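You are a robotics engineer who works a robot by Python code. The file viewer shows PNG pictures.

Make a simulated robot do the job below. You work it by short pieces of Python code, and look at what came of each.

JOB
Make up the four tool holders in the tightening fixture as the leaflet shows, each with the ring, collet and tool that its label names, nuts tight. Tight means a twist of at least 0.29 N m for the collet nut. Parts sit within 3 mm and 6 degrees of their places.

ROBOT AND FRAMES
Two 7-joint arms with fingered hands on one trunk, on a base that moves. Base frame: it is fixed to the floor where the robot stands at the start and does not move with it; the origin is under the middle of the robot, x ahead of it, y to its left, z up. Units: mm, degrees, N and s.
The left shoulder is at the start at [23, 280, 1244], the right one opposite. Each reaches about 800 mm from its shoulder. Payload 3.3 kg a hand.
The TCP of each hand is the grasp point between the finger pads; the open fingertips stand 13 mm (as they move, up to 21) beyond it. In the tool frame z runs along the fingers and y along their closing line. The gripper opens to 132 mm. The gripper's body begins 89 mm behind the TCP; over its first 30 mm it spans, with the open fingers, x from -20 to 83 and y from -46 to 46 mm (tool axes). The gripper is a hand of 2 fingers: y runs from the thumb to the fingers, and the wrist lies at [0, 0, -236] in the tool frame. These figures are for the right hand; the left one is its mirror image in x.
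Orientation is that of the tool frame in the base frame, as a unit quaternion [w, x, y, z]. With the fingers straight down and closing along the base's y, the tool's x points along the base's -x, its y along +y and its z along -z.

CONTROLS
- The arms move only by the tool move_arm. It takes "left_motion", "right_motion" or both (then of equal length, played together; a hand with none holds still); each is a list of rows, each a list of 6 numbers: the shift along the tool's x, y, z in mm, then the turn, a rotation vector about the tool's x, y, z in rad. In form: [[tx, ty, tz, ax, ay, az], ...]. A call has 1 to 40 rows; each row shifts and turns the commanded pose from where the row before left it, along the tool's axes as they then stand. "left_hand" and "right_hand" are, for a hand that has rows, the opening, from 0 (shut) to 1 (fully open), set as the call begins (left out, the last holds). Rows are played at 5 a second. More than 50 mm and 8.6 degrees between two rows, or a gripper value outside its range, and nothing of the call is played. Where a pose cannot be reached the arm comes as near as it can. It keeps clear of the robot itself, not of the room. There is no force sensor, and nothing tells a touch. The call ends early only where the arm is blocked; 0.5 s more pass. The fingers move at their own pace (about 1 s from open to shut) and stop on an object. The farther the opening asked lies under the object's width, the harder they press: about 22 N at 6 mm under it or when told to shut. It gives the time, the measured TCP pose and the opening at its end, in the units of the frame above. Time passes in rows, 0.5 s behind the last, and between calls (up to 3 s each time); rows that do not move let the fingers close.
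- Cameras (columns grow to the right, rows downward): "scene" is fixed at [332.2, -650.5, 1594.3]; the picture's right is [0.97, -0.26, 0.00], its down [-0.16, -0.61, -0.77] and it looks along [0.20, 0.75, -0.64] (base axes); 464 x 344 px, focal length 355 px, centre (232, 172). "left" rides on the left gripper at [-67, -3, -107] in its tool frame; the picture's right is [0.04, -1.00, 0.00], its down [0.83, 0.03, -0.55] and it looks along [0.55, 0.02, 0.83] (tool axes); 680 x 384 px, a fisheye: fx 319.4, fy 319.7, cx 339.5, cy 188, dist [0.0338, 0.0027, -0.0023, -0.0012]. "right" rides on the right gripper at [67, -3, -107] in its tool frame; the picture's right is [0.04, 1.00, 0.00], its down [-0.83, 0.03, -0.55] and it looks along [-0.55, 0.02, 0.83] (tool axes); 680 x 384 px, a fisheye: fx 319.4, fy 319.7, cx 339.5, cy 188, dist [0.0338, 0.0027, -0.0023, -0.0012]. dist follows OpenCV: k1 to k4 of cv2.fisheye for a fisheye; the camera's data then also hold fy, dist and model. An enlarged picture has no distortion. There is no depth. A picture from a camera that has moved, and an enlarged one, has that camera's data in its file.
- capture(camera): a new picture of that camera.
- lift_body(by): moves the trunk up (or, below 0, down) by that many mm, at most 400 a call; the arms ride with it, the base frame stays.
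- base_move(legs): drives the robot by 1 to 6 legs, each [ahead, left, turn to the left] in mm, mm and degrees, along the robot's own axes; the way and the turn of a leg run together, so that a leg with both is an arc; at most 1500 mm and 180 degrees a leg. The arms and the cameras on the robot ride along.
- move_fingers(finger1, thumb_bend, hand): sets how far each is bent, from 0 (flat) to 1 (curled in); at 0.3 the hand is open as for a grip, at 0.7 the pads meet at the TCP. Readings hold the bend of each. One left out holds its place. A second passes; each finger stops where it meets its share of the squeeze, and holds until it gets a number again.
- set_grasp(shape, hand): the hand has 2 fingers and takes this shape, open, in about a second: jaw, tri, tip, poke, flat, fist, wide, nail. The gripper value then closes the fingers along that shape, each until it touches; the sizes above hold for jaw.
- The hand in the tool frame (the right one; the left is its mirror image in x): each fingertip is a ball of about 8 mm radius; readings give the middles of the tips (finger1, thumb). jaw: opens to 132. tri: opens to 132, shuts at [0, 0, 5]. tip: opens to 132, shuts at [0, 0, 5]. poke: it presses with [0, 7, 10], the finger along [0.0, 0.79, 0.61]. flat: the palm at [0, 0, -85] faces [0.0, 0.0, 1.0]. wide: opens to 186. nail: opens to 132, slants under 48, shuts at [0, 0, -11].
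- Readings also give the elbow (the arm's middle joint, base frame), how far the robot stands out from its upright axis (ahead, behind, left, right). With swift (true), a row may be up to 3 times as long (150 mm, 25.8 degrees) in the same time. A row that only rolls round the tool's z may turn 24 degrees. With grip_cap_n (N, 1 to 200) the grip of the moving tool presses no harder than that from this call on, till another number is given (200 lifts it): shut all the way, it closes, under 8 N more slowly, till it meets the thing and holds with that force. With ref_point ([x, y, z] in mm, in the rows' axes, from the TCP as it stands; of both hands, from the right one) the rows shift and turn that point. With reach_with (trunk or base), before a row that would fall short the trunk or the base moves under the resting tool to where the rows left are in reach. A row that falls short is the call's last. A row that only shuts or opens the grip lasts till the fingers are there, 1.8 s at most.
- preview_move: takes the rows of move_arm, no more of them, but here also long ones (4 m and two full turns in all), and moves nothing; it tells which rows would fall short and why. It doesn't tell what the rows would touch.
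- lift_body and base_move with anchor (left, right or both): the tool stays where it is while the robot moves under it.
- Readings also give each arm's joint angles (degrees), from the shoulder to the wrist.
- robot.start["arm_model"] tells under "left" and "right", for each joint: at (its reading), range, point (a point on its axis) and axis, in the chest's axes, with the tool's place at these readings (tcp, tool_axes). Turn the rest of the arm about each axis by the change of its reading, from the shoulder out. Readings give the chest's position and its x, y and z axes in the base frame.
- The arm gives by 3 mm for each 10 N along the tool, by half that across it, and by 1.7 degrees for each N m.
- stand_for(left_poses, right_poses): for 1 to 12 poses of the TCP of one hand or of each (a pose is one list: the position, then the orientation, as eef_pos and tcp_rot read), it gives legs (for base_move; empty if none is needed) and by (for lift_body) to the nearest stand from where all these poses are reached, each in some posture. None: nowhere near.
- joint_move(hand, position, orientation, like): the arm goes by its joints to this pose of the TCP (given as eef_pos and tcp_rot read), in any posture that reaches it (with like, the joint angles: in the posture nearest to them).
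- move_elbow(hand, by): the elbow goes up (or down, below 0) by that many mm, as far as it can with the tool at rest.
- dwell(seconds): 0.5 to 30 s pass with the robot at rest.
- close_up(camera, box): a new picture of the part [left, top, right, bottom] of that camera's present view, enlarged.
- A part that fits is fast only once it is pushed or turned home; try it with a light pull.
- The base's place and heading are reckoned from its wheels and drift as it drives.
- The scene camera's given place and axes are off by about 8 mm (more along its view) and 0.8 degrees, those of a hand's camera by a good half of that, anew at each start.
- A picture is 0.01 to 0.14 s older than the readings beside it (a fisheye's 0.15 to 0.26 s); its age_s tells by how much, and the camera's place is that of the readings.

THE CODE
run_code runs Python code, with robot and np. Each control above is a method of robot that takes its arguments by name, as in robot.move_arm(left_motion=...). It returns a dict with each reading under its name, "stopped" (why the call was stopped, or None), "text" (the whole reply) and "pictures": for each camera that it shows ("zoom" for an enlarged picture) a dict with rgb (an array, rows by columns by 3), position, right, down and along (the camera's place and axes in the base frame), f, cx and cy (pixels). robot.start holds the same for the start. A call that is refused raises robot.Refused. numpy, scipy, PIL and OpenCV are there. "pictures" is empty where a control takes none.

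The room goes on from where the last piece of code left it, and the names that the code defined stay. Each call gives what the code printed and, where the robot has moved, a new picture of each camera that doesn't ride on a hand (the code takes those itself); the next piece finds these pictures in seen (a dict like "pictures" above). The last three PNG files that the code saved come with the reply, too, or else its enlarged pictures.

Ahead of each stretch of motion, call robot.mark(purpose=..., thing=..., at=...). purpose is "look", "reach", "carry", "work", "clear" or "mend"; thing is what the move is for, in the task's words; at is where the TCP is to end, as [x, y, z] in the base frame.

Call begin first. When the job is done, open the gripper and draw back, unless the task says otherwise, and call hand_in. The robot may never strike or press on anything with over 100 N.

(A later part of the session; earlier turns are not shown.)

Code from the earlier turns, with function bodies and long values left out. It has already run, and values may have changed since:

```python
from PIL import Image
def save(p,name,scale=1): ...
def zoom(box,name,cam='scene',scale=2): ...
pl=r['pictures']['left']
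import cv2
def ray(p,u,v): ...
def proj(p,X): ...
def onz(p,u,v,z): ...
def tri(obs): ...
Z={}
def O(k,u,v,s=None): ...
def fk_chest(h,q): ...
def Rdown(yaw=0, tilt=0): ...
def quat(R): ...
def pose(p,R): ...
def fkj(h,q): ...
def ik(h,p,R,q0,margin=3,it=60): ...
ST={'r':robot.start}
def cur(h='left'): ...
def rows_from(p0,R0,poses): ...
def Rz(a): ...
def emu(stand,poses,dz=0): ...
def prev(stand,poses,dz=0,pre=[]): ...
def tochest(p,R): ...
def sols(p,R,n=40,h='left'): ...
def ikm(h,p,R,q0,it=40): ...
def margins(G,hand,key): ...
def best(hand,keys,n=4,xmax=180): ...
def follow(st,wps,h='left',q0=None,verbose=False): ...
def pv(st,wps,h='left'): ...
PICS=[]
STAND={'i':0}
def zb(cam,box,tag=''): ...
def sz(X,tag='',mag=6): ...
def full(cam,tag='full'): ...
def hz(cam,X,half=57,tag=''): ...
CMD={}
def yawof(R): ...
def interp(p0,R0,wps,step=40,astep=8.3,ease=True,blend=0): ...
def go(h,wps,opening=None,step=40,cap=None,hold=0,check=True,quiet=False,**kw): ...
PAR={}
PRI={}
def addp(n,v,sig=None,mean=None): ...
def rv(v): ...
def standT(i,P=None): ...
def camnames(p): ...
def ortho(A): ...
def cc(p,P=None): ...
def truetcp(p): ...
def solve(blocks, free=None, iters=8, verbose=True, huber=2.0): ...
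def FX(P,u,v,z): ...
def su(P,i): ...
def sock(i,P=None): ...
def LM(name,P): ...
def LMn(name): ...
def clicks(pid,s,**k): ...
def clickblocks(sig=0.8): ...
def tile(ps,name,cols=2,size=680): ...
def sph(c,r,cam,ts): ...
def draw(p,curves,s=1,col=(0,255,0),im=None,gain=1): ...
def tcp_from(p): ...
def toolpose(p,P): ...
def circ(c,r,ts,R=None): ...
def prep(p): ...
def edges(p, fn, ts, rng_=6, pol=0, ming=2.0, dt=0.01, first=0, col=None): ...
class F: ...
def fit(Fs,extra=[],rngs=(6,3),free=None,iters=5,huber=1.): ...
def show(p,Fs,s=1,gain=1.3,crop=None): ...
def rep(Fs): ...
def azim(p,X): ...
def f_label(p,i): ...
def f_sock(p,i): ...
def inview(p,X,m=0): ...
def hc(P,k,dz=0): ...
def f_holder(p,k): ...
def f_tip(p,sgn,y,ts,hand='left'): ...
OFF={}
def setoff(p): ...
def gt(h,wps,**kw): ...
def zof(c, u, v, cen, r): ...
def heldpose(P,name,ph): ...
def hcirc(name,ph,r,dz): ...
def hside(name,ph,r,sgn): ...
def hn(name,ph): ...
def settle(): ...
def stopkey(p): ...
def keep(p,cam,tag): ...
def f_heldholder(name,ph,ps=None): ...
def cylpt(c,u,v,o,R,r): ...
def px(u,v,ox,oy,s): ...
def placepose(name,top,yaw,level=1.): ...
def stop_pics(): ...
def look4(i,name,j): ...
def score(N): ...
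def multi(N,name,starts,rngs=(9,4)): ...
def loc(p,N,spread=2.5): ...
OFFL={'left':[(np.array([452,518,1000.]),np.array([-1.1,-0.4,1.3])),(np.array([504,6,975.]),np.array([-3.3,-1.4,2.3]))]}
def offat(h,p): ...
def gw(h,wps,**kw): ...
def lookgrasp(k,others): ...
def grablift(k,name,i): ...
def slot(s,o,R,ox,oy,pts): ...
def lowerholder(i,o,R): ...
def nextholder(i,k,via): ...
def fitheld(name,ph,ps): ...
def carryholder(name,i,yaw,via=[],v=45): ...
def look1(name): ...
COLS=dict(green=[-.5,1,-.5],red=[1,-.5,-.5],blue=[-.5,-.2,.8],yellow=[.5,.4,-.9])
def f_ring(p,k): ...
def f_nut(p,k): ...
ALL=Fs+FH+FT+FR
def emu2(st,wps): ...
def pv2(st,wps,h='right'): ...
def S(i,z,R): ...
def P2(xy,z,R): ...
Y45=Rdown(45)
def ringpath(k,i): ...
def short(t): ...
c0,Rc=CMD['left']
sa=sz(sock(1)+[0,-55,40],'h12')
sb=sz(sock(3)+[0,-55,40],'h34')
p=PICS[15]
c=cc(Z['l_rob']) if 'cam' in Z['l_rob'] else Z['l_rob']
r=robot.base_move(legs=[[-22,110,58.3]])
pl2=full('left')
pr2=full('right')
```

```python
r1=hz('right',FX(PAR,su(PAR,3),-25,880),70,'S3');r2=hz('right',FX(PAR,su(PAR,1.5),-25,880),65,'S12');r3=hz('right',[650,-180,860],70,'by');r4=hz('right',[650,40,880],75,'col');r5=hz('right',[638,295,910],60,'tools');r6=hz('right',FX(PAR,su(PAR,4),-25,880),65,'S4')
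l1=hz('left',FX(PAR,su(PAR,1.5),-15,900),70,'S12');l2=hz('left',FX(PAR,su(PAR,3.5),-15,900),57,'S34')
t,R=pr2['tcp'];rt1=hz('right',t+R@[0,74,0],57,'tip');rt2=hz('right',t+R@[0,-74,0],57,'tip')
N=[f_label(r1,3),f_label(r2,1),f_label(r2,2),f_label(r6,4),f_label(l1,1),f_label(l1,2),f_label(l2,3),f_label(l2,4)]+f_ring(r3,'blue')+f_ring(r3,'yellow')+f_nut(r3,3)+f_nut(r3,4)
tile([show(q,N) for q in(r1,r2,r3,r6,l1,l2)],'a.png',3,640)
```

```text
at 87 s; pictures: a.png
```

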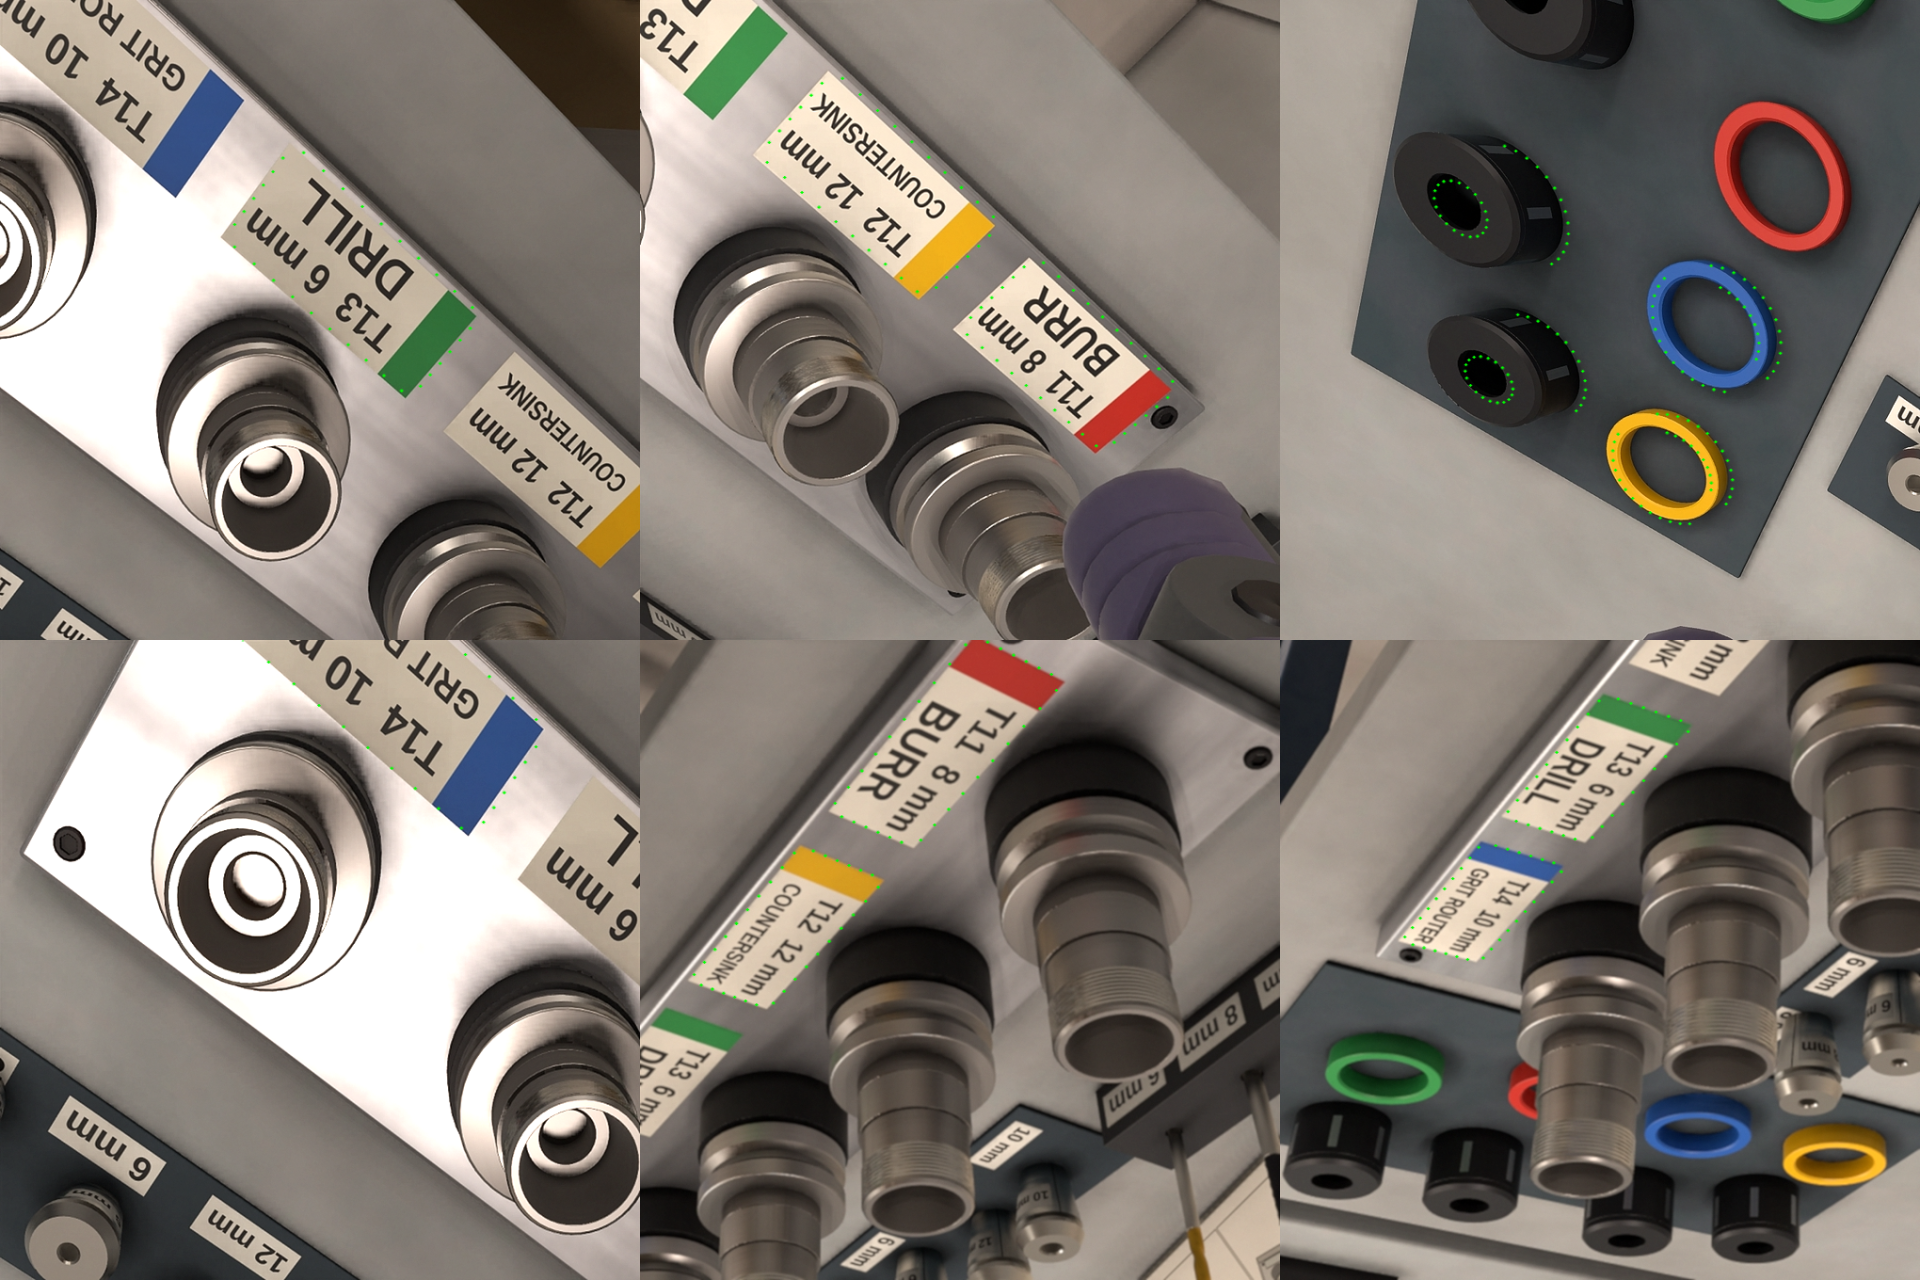

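```python
for i in(1,2,3,4):addp('K%d'%i,np.r_[sock(i)[:2],969.5],3)
def f_K(p,i,ts=np.arange(0,360,12)):
    return[F(p,['K%d'%i],lambda P,c,ts:circ(P['K%d'%i],16.4,ts),ts,'K%d'%i,ming=3,pol=-1)]
N+=f_ring(r3,'red')+f_ring(l2,'green')
ks=[stopkey(r1),stopkey(l1)]
fit(N,rngs=(12,6,3),free=lambda n:n in ks+['stand2']);rep(N)
NK=f_K(r1,3)+f_K(r2,2)+f_K(r6,4)+f_K(r6,3)+f_K(l1,1)+f_K(l1,2)+f_K(l2,3)+f_K(l2,4)+f_K(sa,2)+f_K(sb,3)+f_K(sb,4)
fit(NK,rngs=(6,3),free=lambda n:n[0]=='K');rep(NK)
addp('tipr',[0,0.34,5,8.29],[.2,.15,.3,.1])
FT2=[f_tip(rt1,1,74.3,np.linspace(160,310,16),'right'),f_tip(rt2,-1,74.3,np.linspace(-130,20,16),'right')]
for f in FT2:f.meas(25)
ALL=ALL+N+NK+FT2
def glob(iters=3):
    SIG=solve([f.block() for f in ALL if len(f.t)>2]+clickblocks(2.),huber=1.,iters=iters)
    for n in SIG:
        if n[:2] in('m_','fx','fz','ti') or n[0] in'K' or n[:5]=='stand':print(n,PAR[n],SIG[n])
    return SIG
SIG=glob();print([PAR[k] for k in ks],[sock(i) for i in(1,2,3,4)])
tile([show(rt1,FT2),show(rt2,FT2),r4,r5],'a.png',2,680)
```

```text
160 lab3 n28/32 med 0.07 mad 0.15 | 161 lab1 n32/32 med 0.04 mad 0.10 | 161 lab2 n32/32 med 0.07 mad 0.07 | 165 lab4 n19/32 med 0.05 mad 0.16 | 166 lab1 n31/32 med 0.05 mad 0.10 | 166 lab2 n32/32 med 0.17 mad 0.17 | 167 lab3 n31/32 med 0.09 mad 0.10 | 167 lab4 n31/32 med 0.05 mad 0.06 | 162 rtoblue n14/14 med 0.09 mad 0.09 | 162 rboblue n13/14 med 0.02 mad 0.04 | 162 rtiblue n10/10 med 0.30 mad 0.30 | 162 rtoyellow n14/14 med 0.02 mad 0.02 | 162 rboyellow n14/14 med 0.01 mad 0.05 | 162 rtiyellow n10/10 med 0.28 mad 0.28 | 162 nh3 n20/20 med 0.13 mad 0.15 | 162 nb3 n14/14 med 0.12 mad 0.12 | 162 nh4 n20/20 med 0.09 mad 0.15 | 162 nb4 n14/14 med 0.11 mad 0.11 | 162 rtored n14/14 med 0.32 mad 0.32 | 162 rbored n13/14 med 0.16 mad 0.20 |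 162 rtired n10/10 med 0.21 mad 0.21 | 167 rtogreen n14/14 med -0.15 mad 0.15 | 167 rbogreen n14/14 med 0.21 mad 0.21 | 167 rtigreen n10/10 med -0.91 mad 0.91 | 
160 K3 n30/30 med 0.49 mad 0.50 | 161 K2 n30/30 med 0.24 mad 0.32 | 165 K4 n30/30 med 0.63 mad 0.63 | 165 K3 n28/30 med 0.51 mad 0.54 | 166 K1 n30/30 med -0.03 mad 0.12 | 166 K2 n30/30 med -0.27 mad 0.28 | 167 K3 n30/30 med -0.38 mad 0.38 | 167 K4 n30/30 med -0.44 mad 0.51 | 156 K2 n30/30 med -0.23 mad 0.24 | 157 K3 n30/30 med -0.27 mad 0.29 | 157 K4 n30/30 med -0.21 mad 0.35 | 
m_scene [-8.58 -4.33 12.14 -0.09 -0.32 -0.67] [1.09 0.68 0.77 0.03 0.05 0.04]
fx [496.25 170.48   3.73 109.97] [0.55 0.51 0.05 0.05]
fz [866.38 888.91] [0.52 0.52]
m_right [-0.91 -0.6   6.13  0.28  0.35 -0.49] [0.24 0.3  0.37 0.08 0.08 0.04]
stand0 [-0.57  0.81 -0.02] [1.3  0.99 0.12]
m_left [-1.99  0.67  0.16  0.28 -0.01  0.52] [0.12 0.31 0.43 0.05 0.05 0.04]
stand1 [ 0. -0.  0.] [0. 0. 0.]
tipl [-0.03  0.34  4.88  8.29] [0.19 0.14 0.43 0.07]
stand2 [-1.03  0.48  0.18] [1.05 1.02 0.09]
K3 [499.69 115.91 969.04] [0.56 0.52 0.52]
K2 [492.62 224.81 969.06] [0.55 0.52 0.52]
K4 [506.89   5.69 968.95] [0.59 0.53 0.52]
K1 [485.64 335.21 968.95] [1.1  0.99 1.05]
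tipr [0.01 0.31 5.   8.41] [0.2  0.14 0.29 0.07]
[array([-0.56,  0.24, -0.07,  0.07,  0.01, -0.03]), array([ 0.54, -0.23,  0.18,  0.03, -0.09,  0.06])] [array([485.52, 335.09, 888.91]), array([492.67, 225.35, 888.91]), array([499.83, 115.62, 888.91]), array([506.98,   5.88, 888.91])]
at 87 s; pictures: a.png
```

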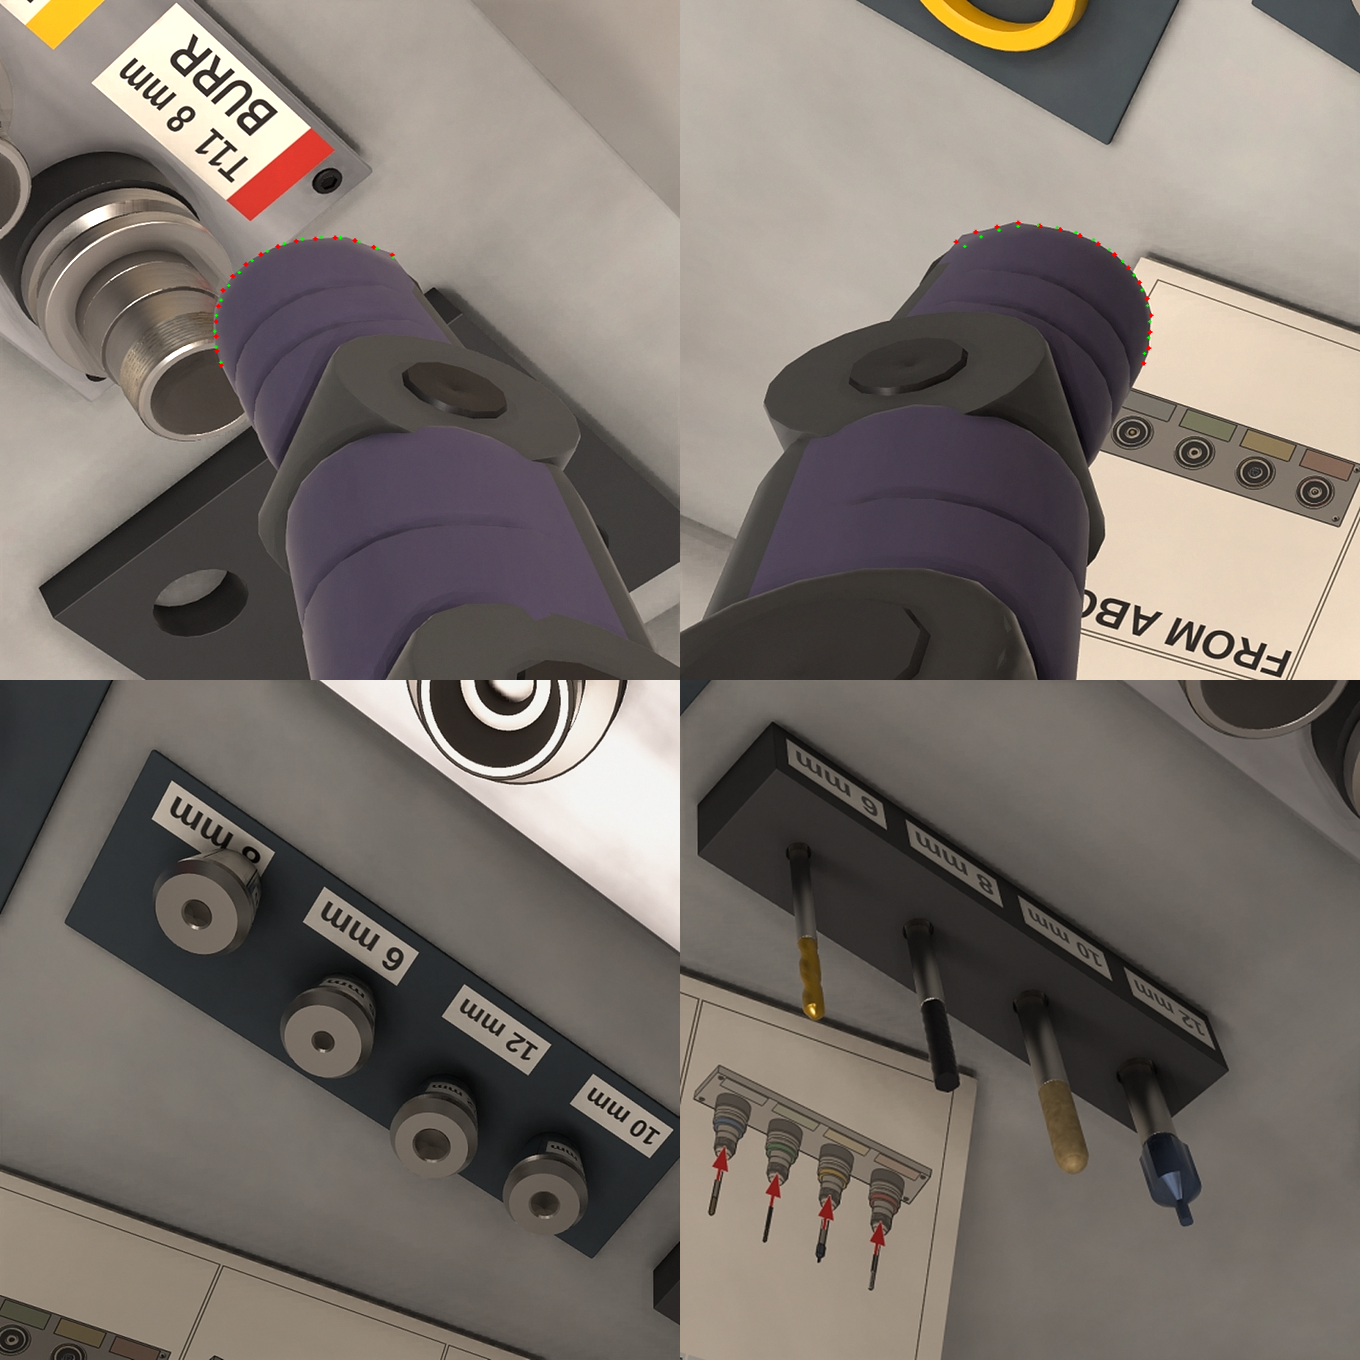

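```python
t,R=truetcp(r1);print(t,yawof(R),np.degrees(R[:2,2]))
CMD['right']=(t,Rdown(yawof(R)));OFF['right']=(np.zeros(3),np.eye(3));OFFL['right']=[(t.copy(),np.zeros(3))]
robot.mark(purpose='reach',thing='green ring',at=[486,-175,866])
g=PAR['Rgreen']
r=gw('right',[([g[0],g[1]+8,935],Y45,42),([*g,886],Y45,25)],opening=0.53,hold=4)
def lookring(k,others):
    p=full('right');a=hz('right',np.r_[PAR['R'+k],858],100,k);N=f_ring(a,k);ps=[a]
    for o_ in others:
        if o_ in COLS:b=hz('right',np.r_[PAR['R'+o_],858],70,o_);N+=f_ring(b,o_)
        else:b=hz('right',np.r_[PAR['N%d'%o_],875],70,'n');N+=f_nut(b,o_)
        ps.append(b)
    loc(a,N);rep(N);t,R=setoff(a);print('centring',PAR['R'+k]-t[:2]);save(p,'a.png',1.2);tile([show(q,N) for q in ps],'b.png',3,560);return a,N,t
a,N,t=lookring('green',[1,'red'])
```

```text
[ 491.39   44.31 1223.09] 37.976778176774694 [-0.    0.14]
t 91.5 rows 17 at [ 487.9 -173.8  887.2] yaw 44.8 err [1.34 1.53 1.2 ] rot err [-0.15  0.06 -0.23] w 70.3 q [ -7.  92. -52. 112. -33. -17.   5.] stopped None
loc score 0.57 171 rtogreen n14/14 med 0.19 mad 0.20 | 171 rbogreen n14/14 med 0.52 mad 0.52 | 171 rtigreen n10/10 med 0.52 mad 0.52 | 172 nh1 n20/20 med 1.05 mad 1.05 | 172 nb1 n11/14 med 0.07 mad 0.35 | 173 rtored n14/14 med 0.04 mad 0.18 | 173 rbored n14/14 med 0.24 mad 0.24 | 173 rtired n10/10 med 0.41 mad 0.41 | 
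true [ 487.28 -174.58  885.48] yaw 44.83 tilt [-0.01  0.03] off [ 0.72  0.75 -0.52] [ 0.03  0.01 -0.17] stopcorr [ 1.71 -1.32 -2.05  0.15  0.05 -0.14]
centring [-0.72 -0.75]
at 92 s; pictures: scene, a.png, b.png
```

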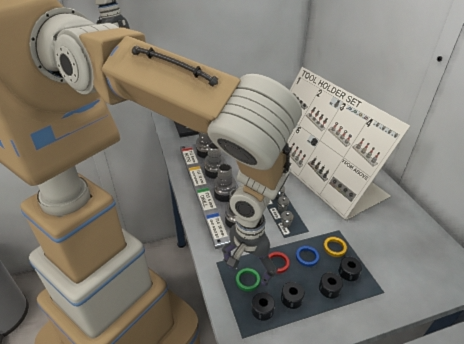

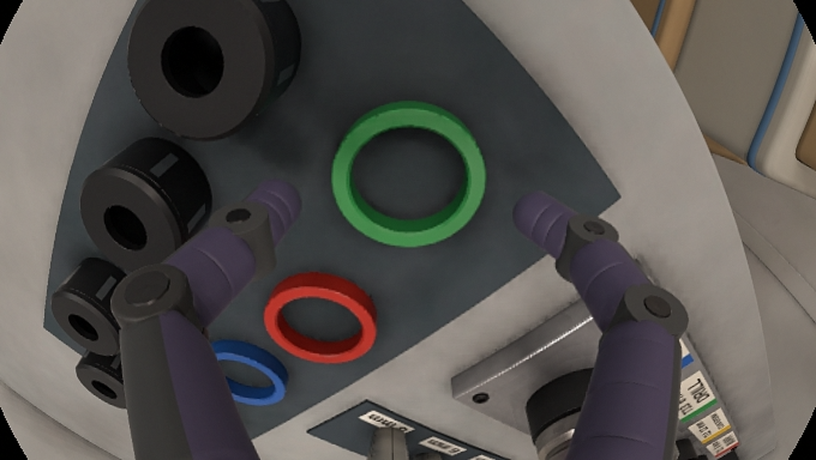

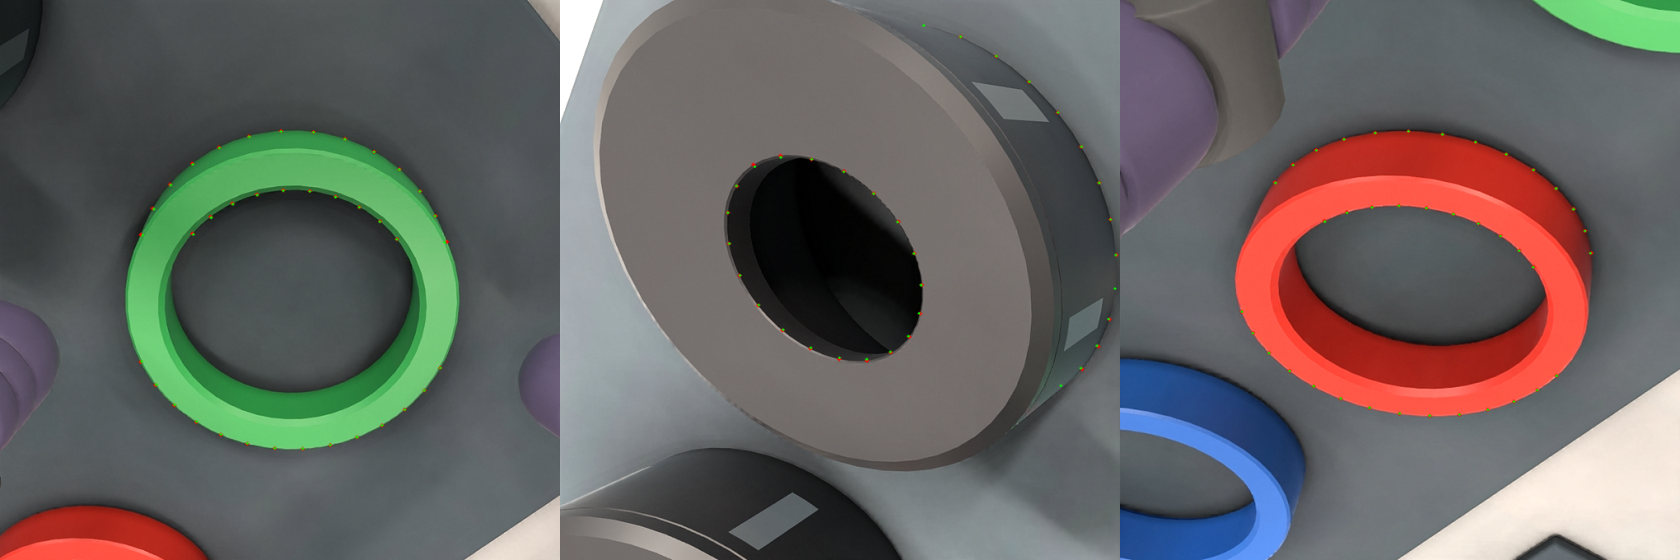

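```python
ALL+=N
def f_heldring(name,ph,k,pics=[]):
    o,_=heldpose(PAR,name,ph);az=azim(ph,o);col=COLS[k];n=hn(name,ph);Ro,Ri,H=PAR['rg']
    L=[F(ph,n,hcirc(name,ph,Ro,0),az+180+np.linspace(-60,60,14),'to',col=col,pol=1,ming=2),
       F(ph,n,hcirc(name,ph,Ro,-H),az+np.linspace(-55,55,14),'bo',col=col,pol=1,ming=1),
       F(ph,n,hcirc(name,ph,Ri,-1),az+np.linspace(-60,60,12),'ti',col=col,pol=-1,ming=2),
       F(ph,n,hcirc(name,ph,Ri,-H+1),az+180+np.linspace(-60,60,12),'bi',col=col,pol=-1,ming=1)]
    for q in pics:
        az=azim(q,o)
        L+=[F(q,n,hcirc(name,ph,Ro,0),az+180+np.linspace(-75,75,14),'qto',col=col,pol=1,ming=2,sig=.6),F(q,n,hcirc(name,ph,Ro,-H),az+np.linspace(-75,75,14),'qbo',col=col,pol=1,ming=2,sig=.6)]
    return L
def fitring(name,ph,k,pics=[]):
    G=f_heldring(name,ph,k);g=PAR[name].copy()
    sc=multi(G,name,[g+d for d in([0,0,0,0,0],[0,0,2,0,0],[0,0,-2,0,0],[0,0,0,0,6],[0,0,0,0,-6])],rngs=(14,6))
    if pics:G=f_heldring(name,ph,k,pics);fit(G,rngs=(4,3),free=lambda n:n==name)
    rep(G);o,R=heldpose(PAR,name,ph);print(name,PAR[name],'top',o,'tilt',np.degrees(R[:2,2]));return G,o,R
def grabring(k,t):
    c0,Rc=CMD['right'];d=np.r_[PAR['R'+k]-t[:2],866.3-t[2]]
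    go('right',[(c0+d,Rc,10)],hold=1)
    r=go('right',[],opening=0,cap=15,hold=1);print(r['right_fingertips'])
    p=full('right');a=hz('right',p['tcp'][0]+[0,0,-5],100,'held');camnames(a)
    addp('g'+k,[0,0,2.3,0,0],[3,3,3,8,8]);G,o,R=fitring('g'+k,a,k);Image.fromarray(show(a,G)).save('a.png');return a
a=grabring('green',t)
```

```text
t 92.4 rows 4 at [ 485.5 -175.6  869.5] yaw 44.8 err [-0.33  0.48  2.68] rot err [-0.15  0.06 -0.23] w 70.3 q [ -7.  88. -52. 108. -32. -17.   3.] stopped None
t 93.8 rows 1 at [ 485.6 -175.5  869.7] yaw 44.8 err [-0.23  0.58  2.88] rot err [-0.15  0.06 -0.23] w 48.7 q [ -7.  88. -52. 108. -32. -17.   3.] stopped None
[[-0.4, 33.1, 5.2], [-0.2, -32.9, 5.0]]
175 to n14/14 med -0.32 mad 0.32 | 175 bo n14/14 med -0.11 mad 0.20 | 175 ti n12/12 med 0.08 mad 0.27 | 175 bi n12/12 med 0.44 mad 0.44 | 
ggreen [-1.66  0.51  3.28  0.06  0.09] top [ 483.78 -174.77  865.03] tilt [0.05 0.18]
at 94 s; pictures: scene, a.png
```

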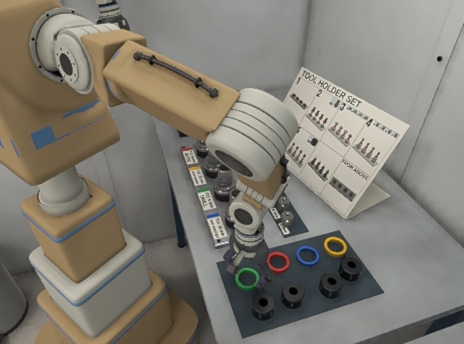

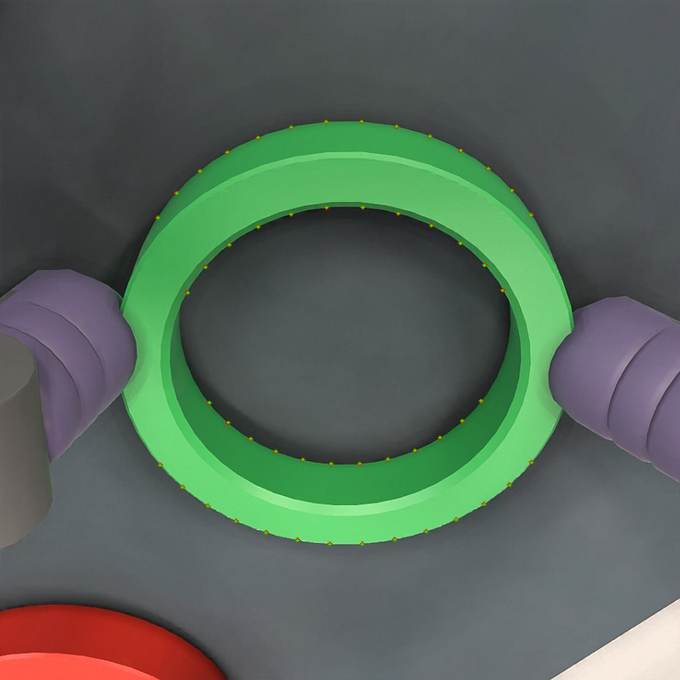

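```python
RH=PAR['rg'][2]
def carryring(k,i,via,yaw=10):
    robot.mark(purpose='carry',thing=k+' ring',at=[*sock(i)[:2],930])
    K=PAR['K%d'%i];c0,Rc=CMD['right'];o=OFF['right'][0]
    p2=placepose('g'+k,[K[0],K[1],969+8+RH],yaw)
    gw('right',[(c0+o+[0,0,25],Rc,14)]+via+[(p2[0]+[0,0,18],p2[1],42),(*p2,12)],hold=5)
def fixloc(i,extra=[]):
    p=full('right');t=p['tcp'][0];N=[];ps=[]
    for j in (i-1,i,i+1):
        if 1<=j<=4:
            X=FX(PAR,su(PAR,j),-50,866)
            if not inview(p,X,-25):continue
            b=hz('right',X,90 if j==i else 70,'lab%d'%j);N.append(f_label(b,j));ps.append(b)
    N+=extra(p) if callable(extra) else extra
    loc(p,N);rep(N);setoff(p);return p,N,ps
def leftloc(i):
    p=full('left');N=[]
    for c_,js in((1.5,(1,2)),(3.5,(3,4))):
        b=hz('left',FX(PAR,su(PAR,c_),-58,866),57,'lab');N+=[f_label(b,j) for j in js]
    loc(p,N,1.5);return p,N
carryring('green',3,[([486,-165,965],Y45,35),([492,-100,1008],Rdown(38),42)])
p,N,ps=fixloc(3)
a=hz('right',p['tcp'][0]+[0,0,-5],100,'held')
pl_,NL=leftloc(3);b=hz('left',PAR['K3']+[0,0,10],57,'side');s=sz(PAR['K3'])
G,o,R=fitring('ggreen',a,'green');print(PAR['K3'])
G+=f_heldring('ggreen',a,'green',[b,s])[4:]+f_K(a,3)+f_K(b,3)
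tile([show(a,G),show(b,G),show(s,G),show(ps[0],N)],'a.png')
```

```text
t 99.0 rows 21 at [497.7 116.4 993.2] yaw 9.9 err [-0.44  1.29  2.37] rot err [ 0.03  0.2  -0.13] w 48.3 q [  91.   45. -111.  116.  -71.   -8.   98.] stopped None
loc score 0.70 177 lab2 n32/32 med -0.04 mad 0.09 | 178 lab3 n22/32 med 0.10 mad 0.17 | 179 lab4 n20/32 med -0.10 mad 0.11 | 
true [496.7  115.63 992.66] yaw 9.98 tilt [-0.11  0.23] off [-1.44  0.51  1.84] [ 0.16  0.19 -0.02] stopcorr [ 1.48  0.31  0.43 -0.02 -0.01 -0.18]
loc score 0.84 180 to n14/14 med -0.45 mad 0.45 | 180 bo n14/14 med 0.05 mad 0.22 | 180 ti n12/12 med 0.08 mad 0.29 | 180 bi n12/12 med 0.80 mad 0.80 | 
ggreen [-1.71  0.9   3.5   0.06  0.07] top [498.22 116.82 989.16] tilt [ 0.16 -0.15]
[499.69 115.91 969.04]
at 99 s; pictures: scene, a.png
```

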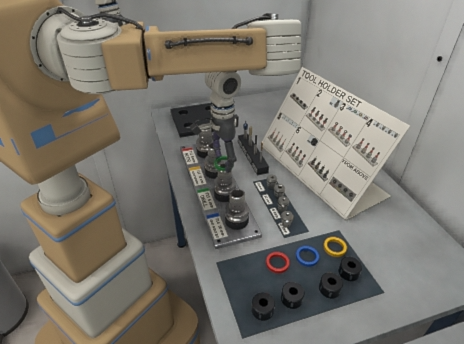

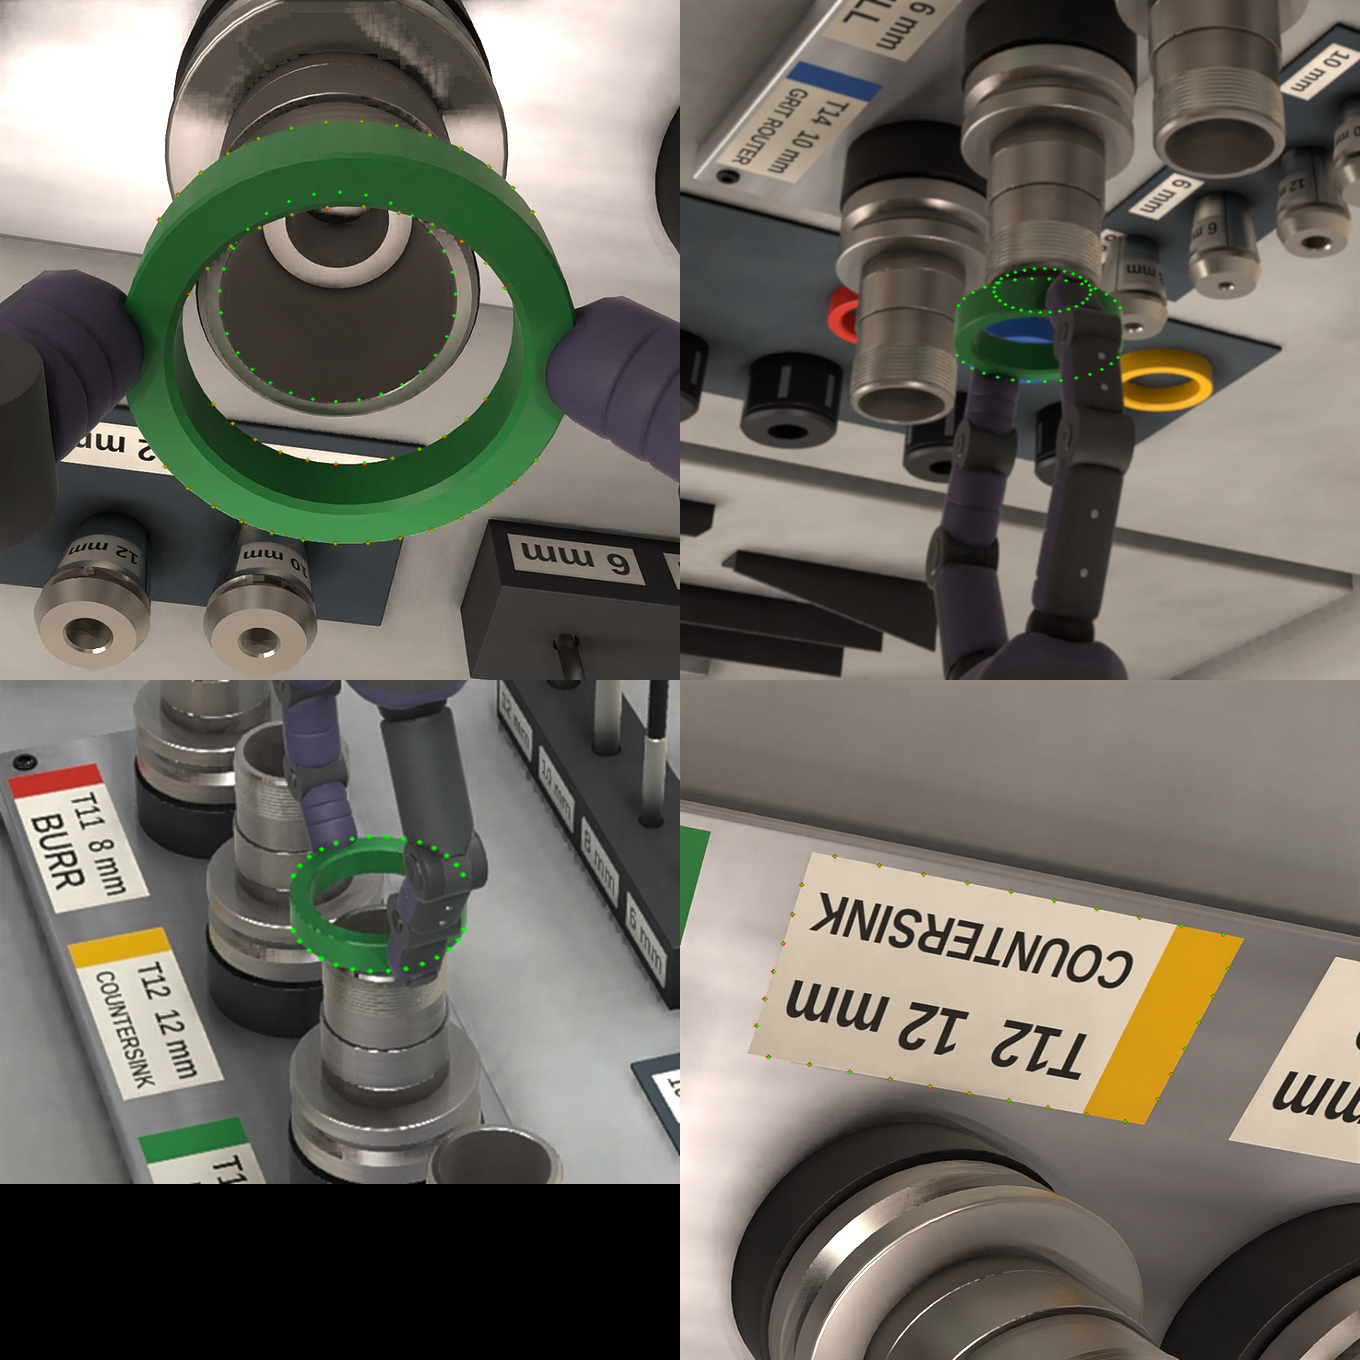

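```python
ALL+=N+NL;OFFL['right']=[(np.array([486,-175,885.]),np.array([.2,.8,.5])),(np.array([500,116,990.]),OFF['right'][0].copy())]
def ringlook(k,i,side=True):
    p,N,ps=fixloc(i);a=hz('right',p['tcp'][0]+[0,0,-5],100,'held');G,o,R=fitring('g'+k,a,k);print('K',PAR['K%d'%i],'ring bottom z %.1f'%(o[2]-RH))
    pl_,NL=leftloc(i);b=hz('left',o,57,'side');s=sz(o)
    G+=f_heldring('g'+k,a,k,[b,s])[4:]
    tile([show(a,G),show(b,G),show(s,G)],'a.png',3,640);return o,R
c0,Rc=CMD['right'];d=np.r_[PAR['K3'][:2]-o[:2],0];zb_=o[2]-RH
go('right',[(c0+d+[0,0,-4],Rc,4),(c0+d+[0,0,-16],Rc,6),(c0+d+[0,0,943-zb_],Rc,9)],hold=3)
o,R=ringlook('green',3)
```

```text
t 101.1 rows 10 at [498.5 115.7 957.2] yaw 9.9 err [-1.11  1.5   1.99] rot err [ 0.03  0.2  -0.13] w 48.3 q [  85.   44. -112.  111.  -67.  -12.   94.] stopped None
loc score 0.67 187 lab2 n31/32 med -0.03 mad 0.05 | 188 lab3 n21/32 med 0.03 mad 0.10 | 189 lab4 n15/32 med -0.00 mad 0.07 | 
true [497.91 114.79 957.49] yaw 9.98 tilt [-0.1   0.26] off [-1.7   0.59  2.28] [ 0.19  0.18 -0.02] stopcorr [ 0.91 -0.65  0.86  0.09  0.01 -0.07]
190 bo n14/14 med -0.00 mad 0.38 | 190 ti n12/12 med 0.07 mad 0.60 | 
ggreen [ 0.07  0.43 -1.18 -2.67 -5.19] top [497.77 115.2  958.67] tilt [-4.54 -3.78]
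K [499.69 115.91 969.04] ring bottom z 948.1
loc score 0.85
at 101 s; pictures: scene, a.png
```

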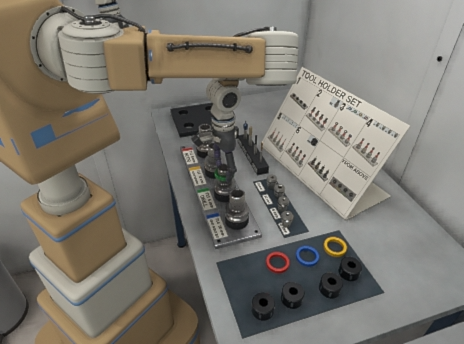

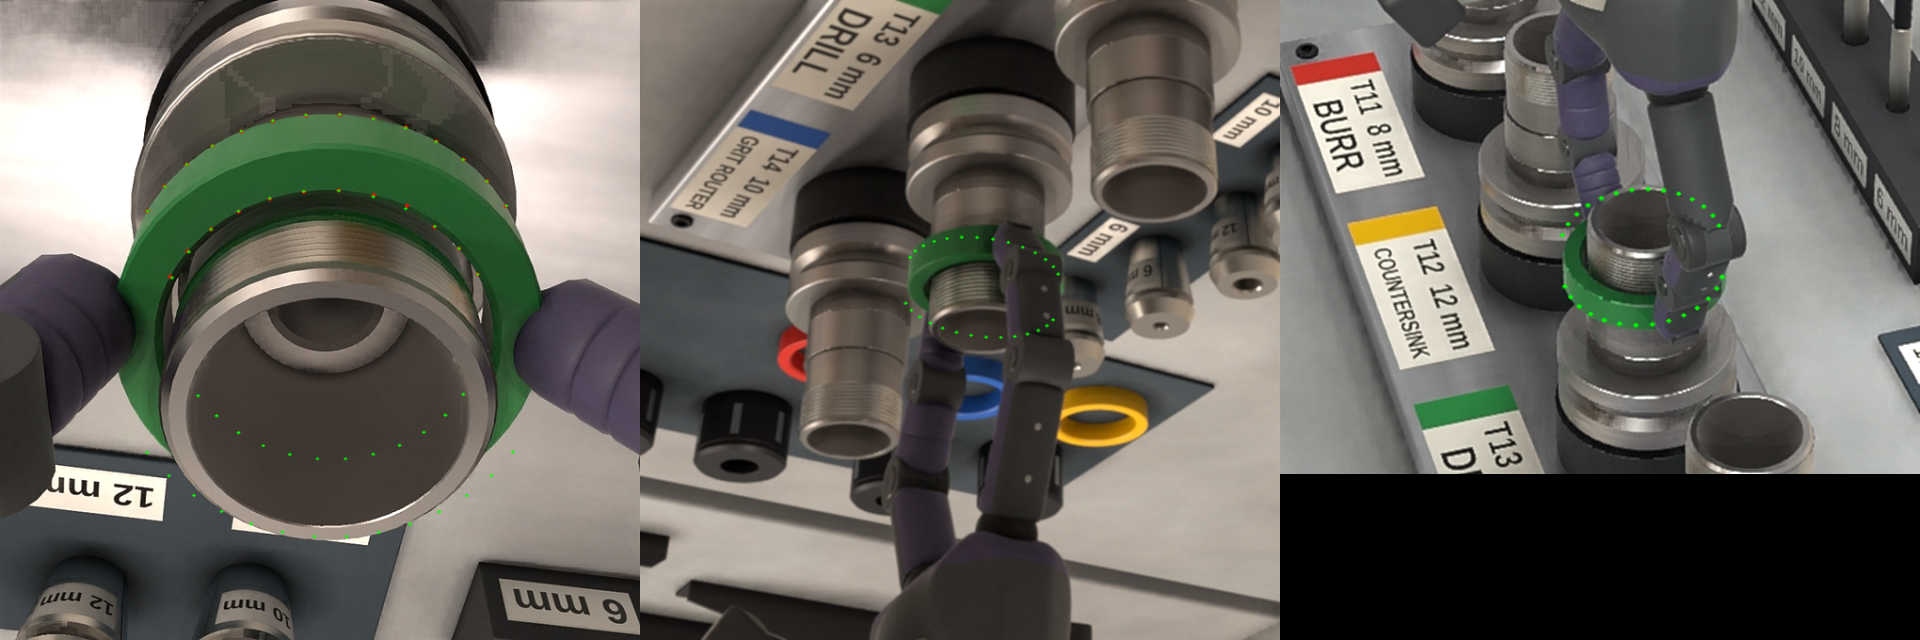

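```python
PAR['ggreen'][:]=[-1.71,0.9,3.5,0.06,0.07]
def ringlook(k,i):
    p,N,ps=fixloc(i);a=hz('right',p['tcp'][0]+[0,0,-5],100,'held');name='g'+k
    pl_,NL=leftloc(i);o,R=heldpose(PAR,name,a);b=hz('left',o,57,'side');s=sz(o);print()
    PRI[name]=(PAR[name].copy(),np.array([1,1,2,3,3.]))
    G=[f for f in f_heldring(name,a,k,[b,s]) if f.lab in('bo','ti','qbo')];fit(G,rngs=(8,4,3),free=lambda n:n==name);rep(G)
    o,R=heldpose(PAR,name,a);print(name,PAR[name],'top',o,'tilt',np.degrees(R[:2,2]),'K',PAR['K%d'%i],'ring bottom z %.1f'%(o[2]-RH))
    tile([show(a,G),show(b,G),show(s,G)],'a.png',3,640);return o,R
robot.mark(purpose='work',thing='green ring',at=[500,116,929])
c0,Rc=CMD['right']
go('right',[(c0+[0.2,0,-8],Rc,4),(c0+[0.2,0,-29.5],Rc,6)],hold=3)
o,R=ringlook('green',3)
```

```text
t 103.4 rows 11 at [499.3 115.3 931.8] yaw 9.9 err [-0.51  1.1   6.09] rot err [-0.08  0.19 -0.13] w 48.3 q [  81.   42. -113.  107.  -64.  -15.   90.] stopped None
loc score 0.68 197 lab2 n32/32 med -0.00 mad 0.05 | 198 lab3 n18/32 med -0.02 mad 0.12 | 199 lab4 n21/32 med 0.07 mad 0.18 | 
true [498.36 115.26 930.06] yaw 9.98 tilt [-0.03  0.24] off [-1.45  1.06  4.35] [ 0.17  0.11 -0.02] stopcorr [ 0.63  0.2   1.04  0.07  0.01 -0.07]
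loc score 0.86 
200 bo n14/14 med 0.07 mad 0.79 | 200 ti n9/12 med 0.75 mad 0.75 | 204 qbo n7/14 med -0.15 mad 0.55 | 205 qbo n10/14 med -0.06 mad 0.30 | 
ggreen [-1.17  0.81  2.06 -0.09 -3.21] top [499.37 116.27 928.01] tilt [-3.11 -0.88] K [499.69 115.91 969.04] ring bottom z 917.5
at 103 s; pictures: scene, a.png
```

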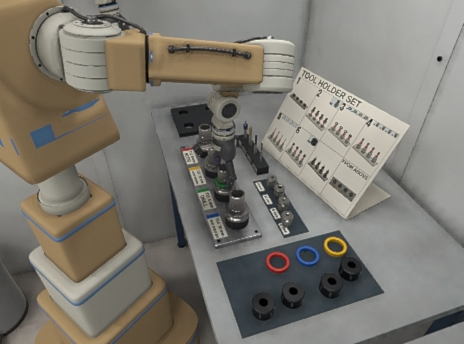

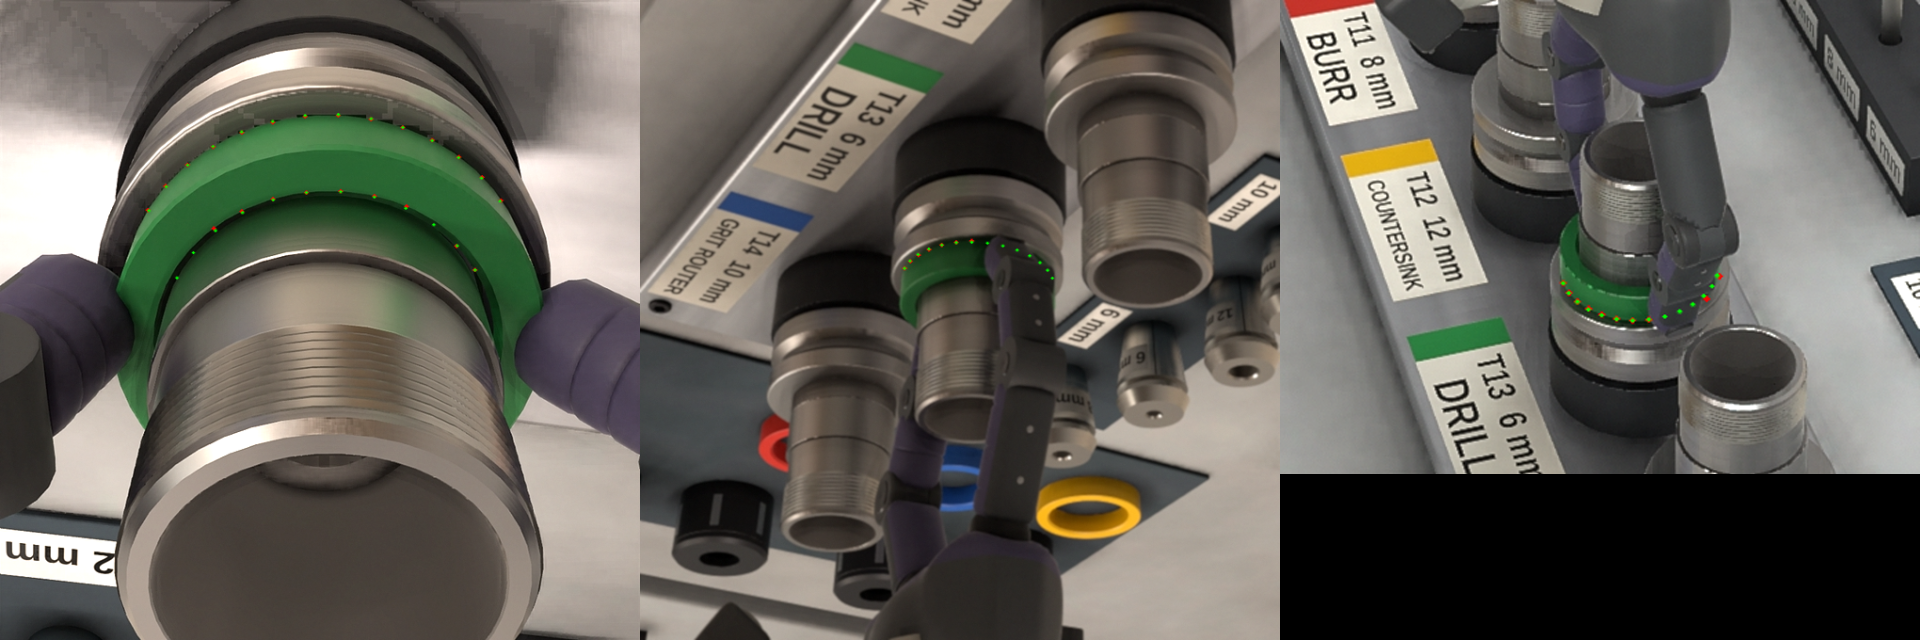

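```python
s0=sz(PAR['K3']-[0,0,50]);full('left');b0=hz('left',PAR['K3']-[0,0,50],57)
c0,Rc=CMD['right']
go('right',[(c0+[0,0,-3],Rc,1.5)],hold=3)
PAR['ggreen'][:]=[-1.5,0.85,3.2,0.0,0.0]
o,R=ringlook('green',3)
s1=sz(PAR['K3']-[0,0,50])
def crop(p,X,w=60,s=6,gain=1.5):
    u,v=np.round(proj(cc(p),X)[0]).astype(int);a=cv2.getRectSubPix(p['rgb'],(2*w,2*w),(float(u),float(v)))
    return cv2.resize(np.clip(a*gain,0,255).astype(np.uint8),None,fx=s,fy=s,interpolation=cv2.INTER_CUBIC)
X=PAR['K3']-[0,0,50];tile([crop(s0,X,80),crop(s1,X,80)],'b.png',2,800)
```

```text
t 104.7 rows 6 at [499.9 115.5 930.3] yaw 10.0 err [0.09 1.3  7.59] rot err [-0.07  0.08 -0.02] w 48.3 q [  81.   42. -113.  107.  -64.  -15.   90.] stopped None
loc score 0.66 210 lab2 n32/32 med -0.02 mad 0.06 | 211 lab3 n17/32 med -0.19 mad 0.23 | 212 lab4 n19/32 med 0.06 mad 0.17 | 
true [498.42 115.31 929.04] yaw 10.00 tilt [-0.02  0.24] off [-1.4   1.11  6.33] [ 0.16  0.1  -0.  ] stopcorr [ 0.82 -0.49 -0.88  0.03 -0.01 -0.13]
loc score 0.84 
213 bo n14/14 med 0.09 mad 0.73 | 213 ti n10/12 med 0.78 mad 0.99 | 217 qbo n7/14 med -0.28 mad 0.51 | 218 qbo n8/14 med -0.10 mad 0.27 | 
ggreen [-1.13  0.78  0.98  0.22 -3.32] top [499.4  116.28 928.06] tilt [-3.28 -0.6 ] K [499.69 115.91 969.04] ring bottom z 917.5
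at 105 s; pictures: scene, a.png, b.png
```

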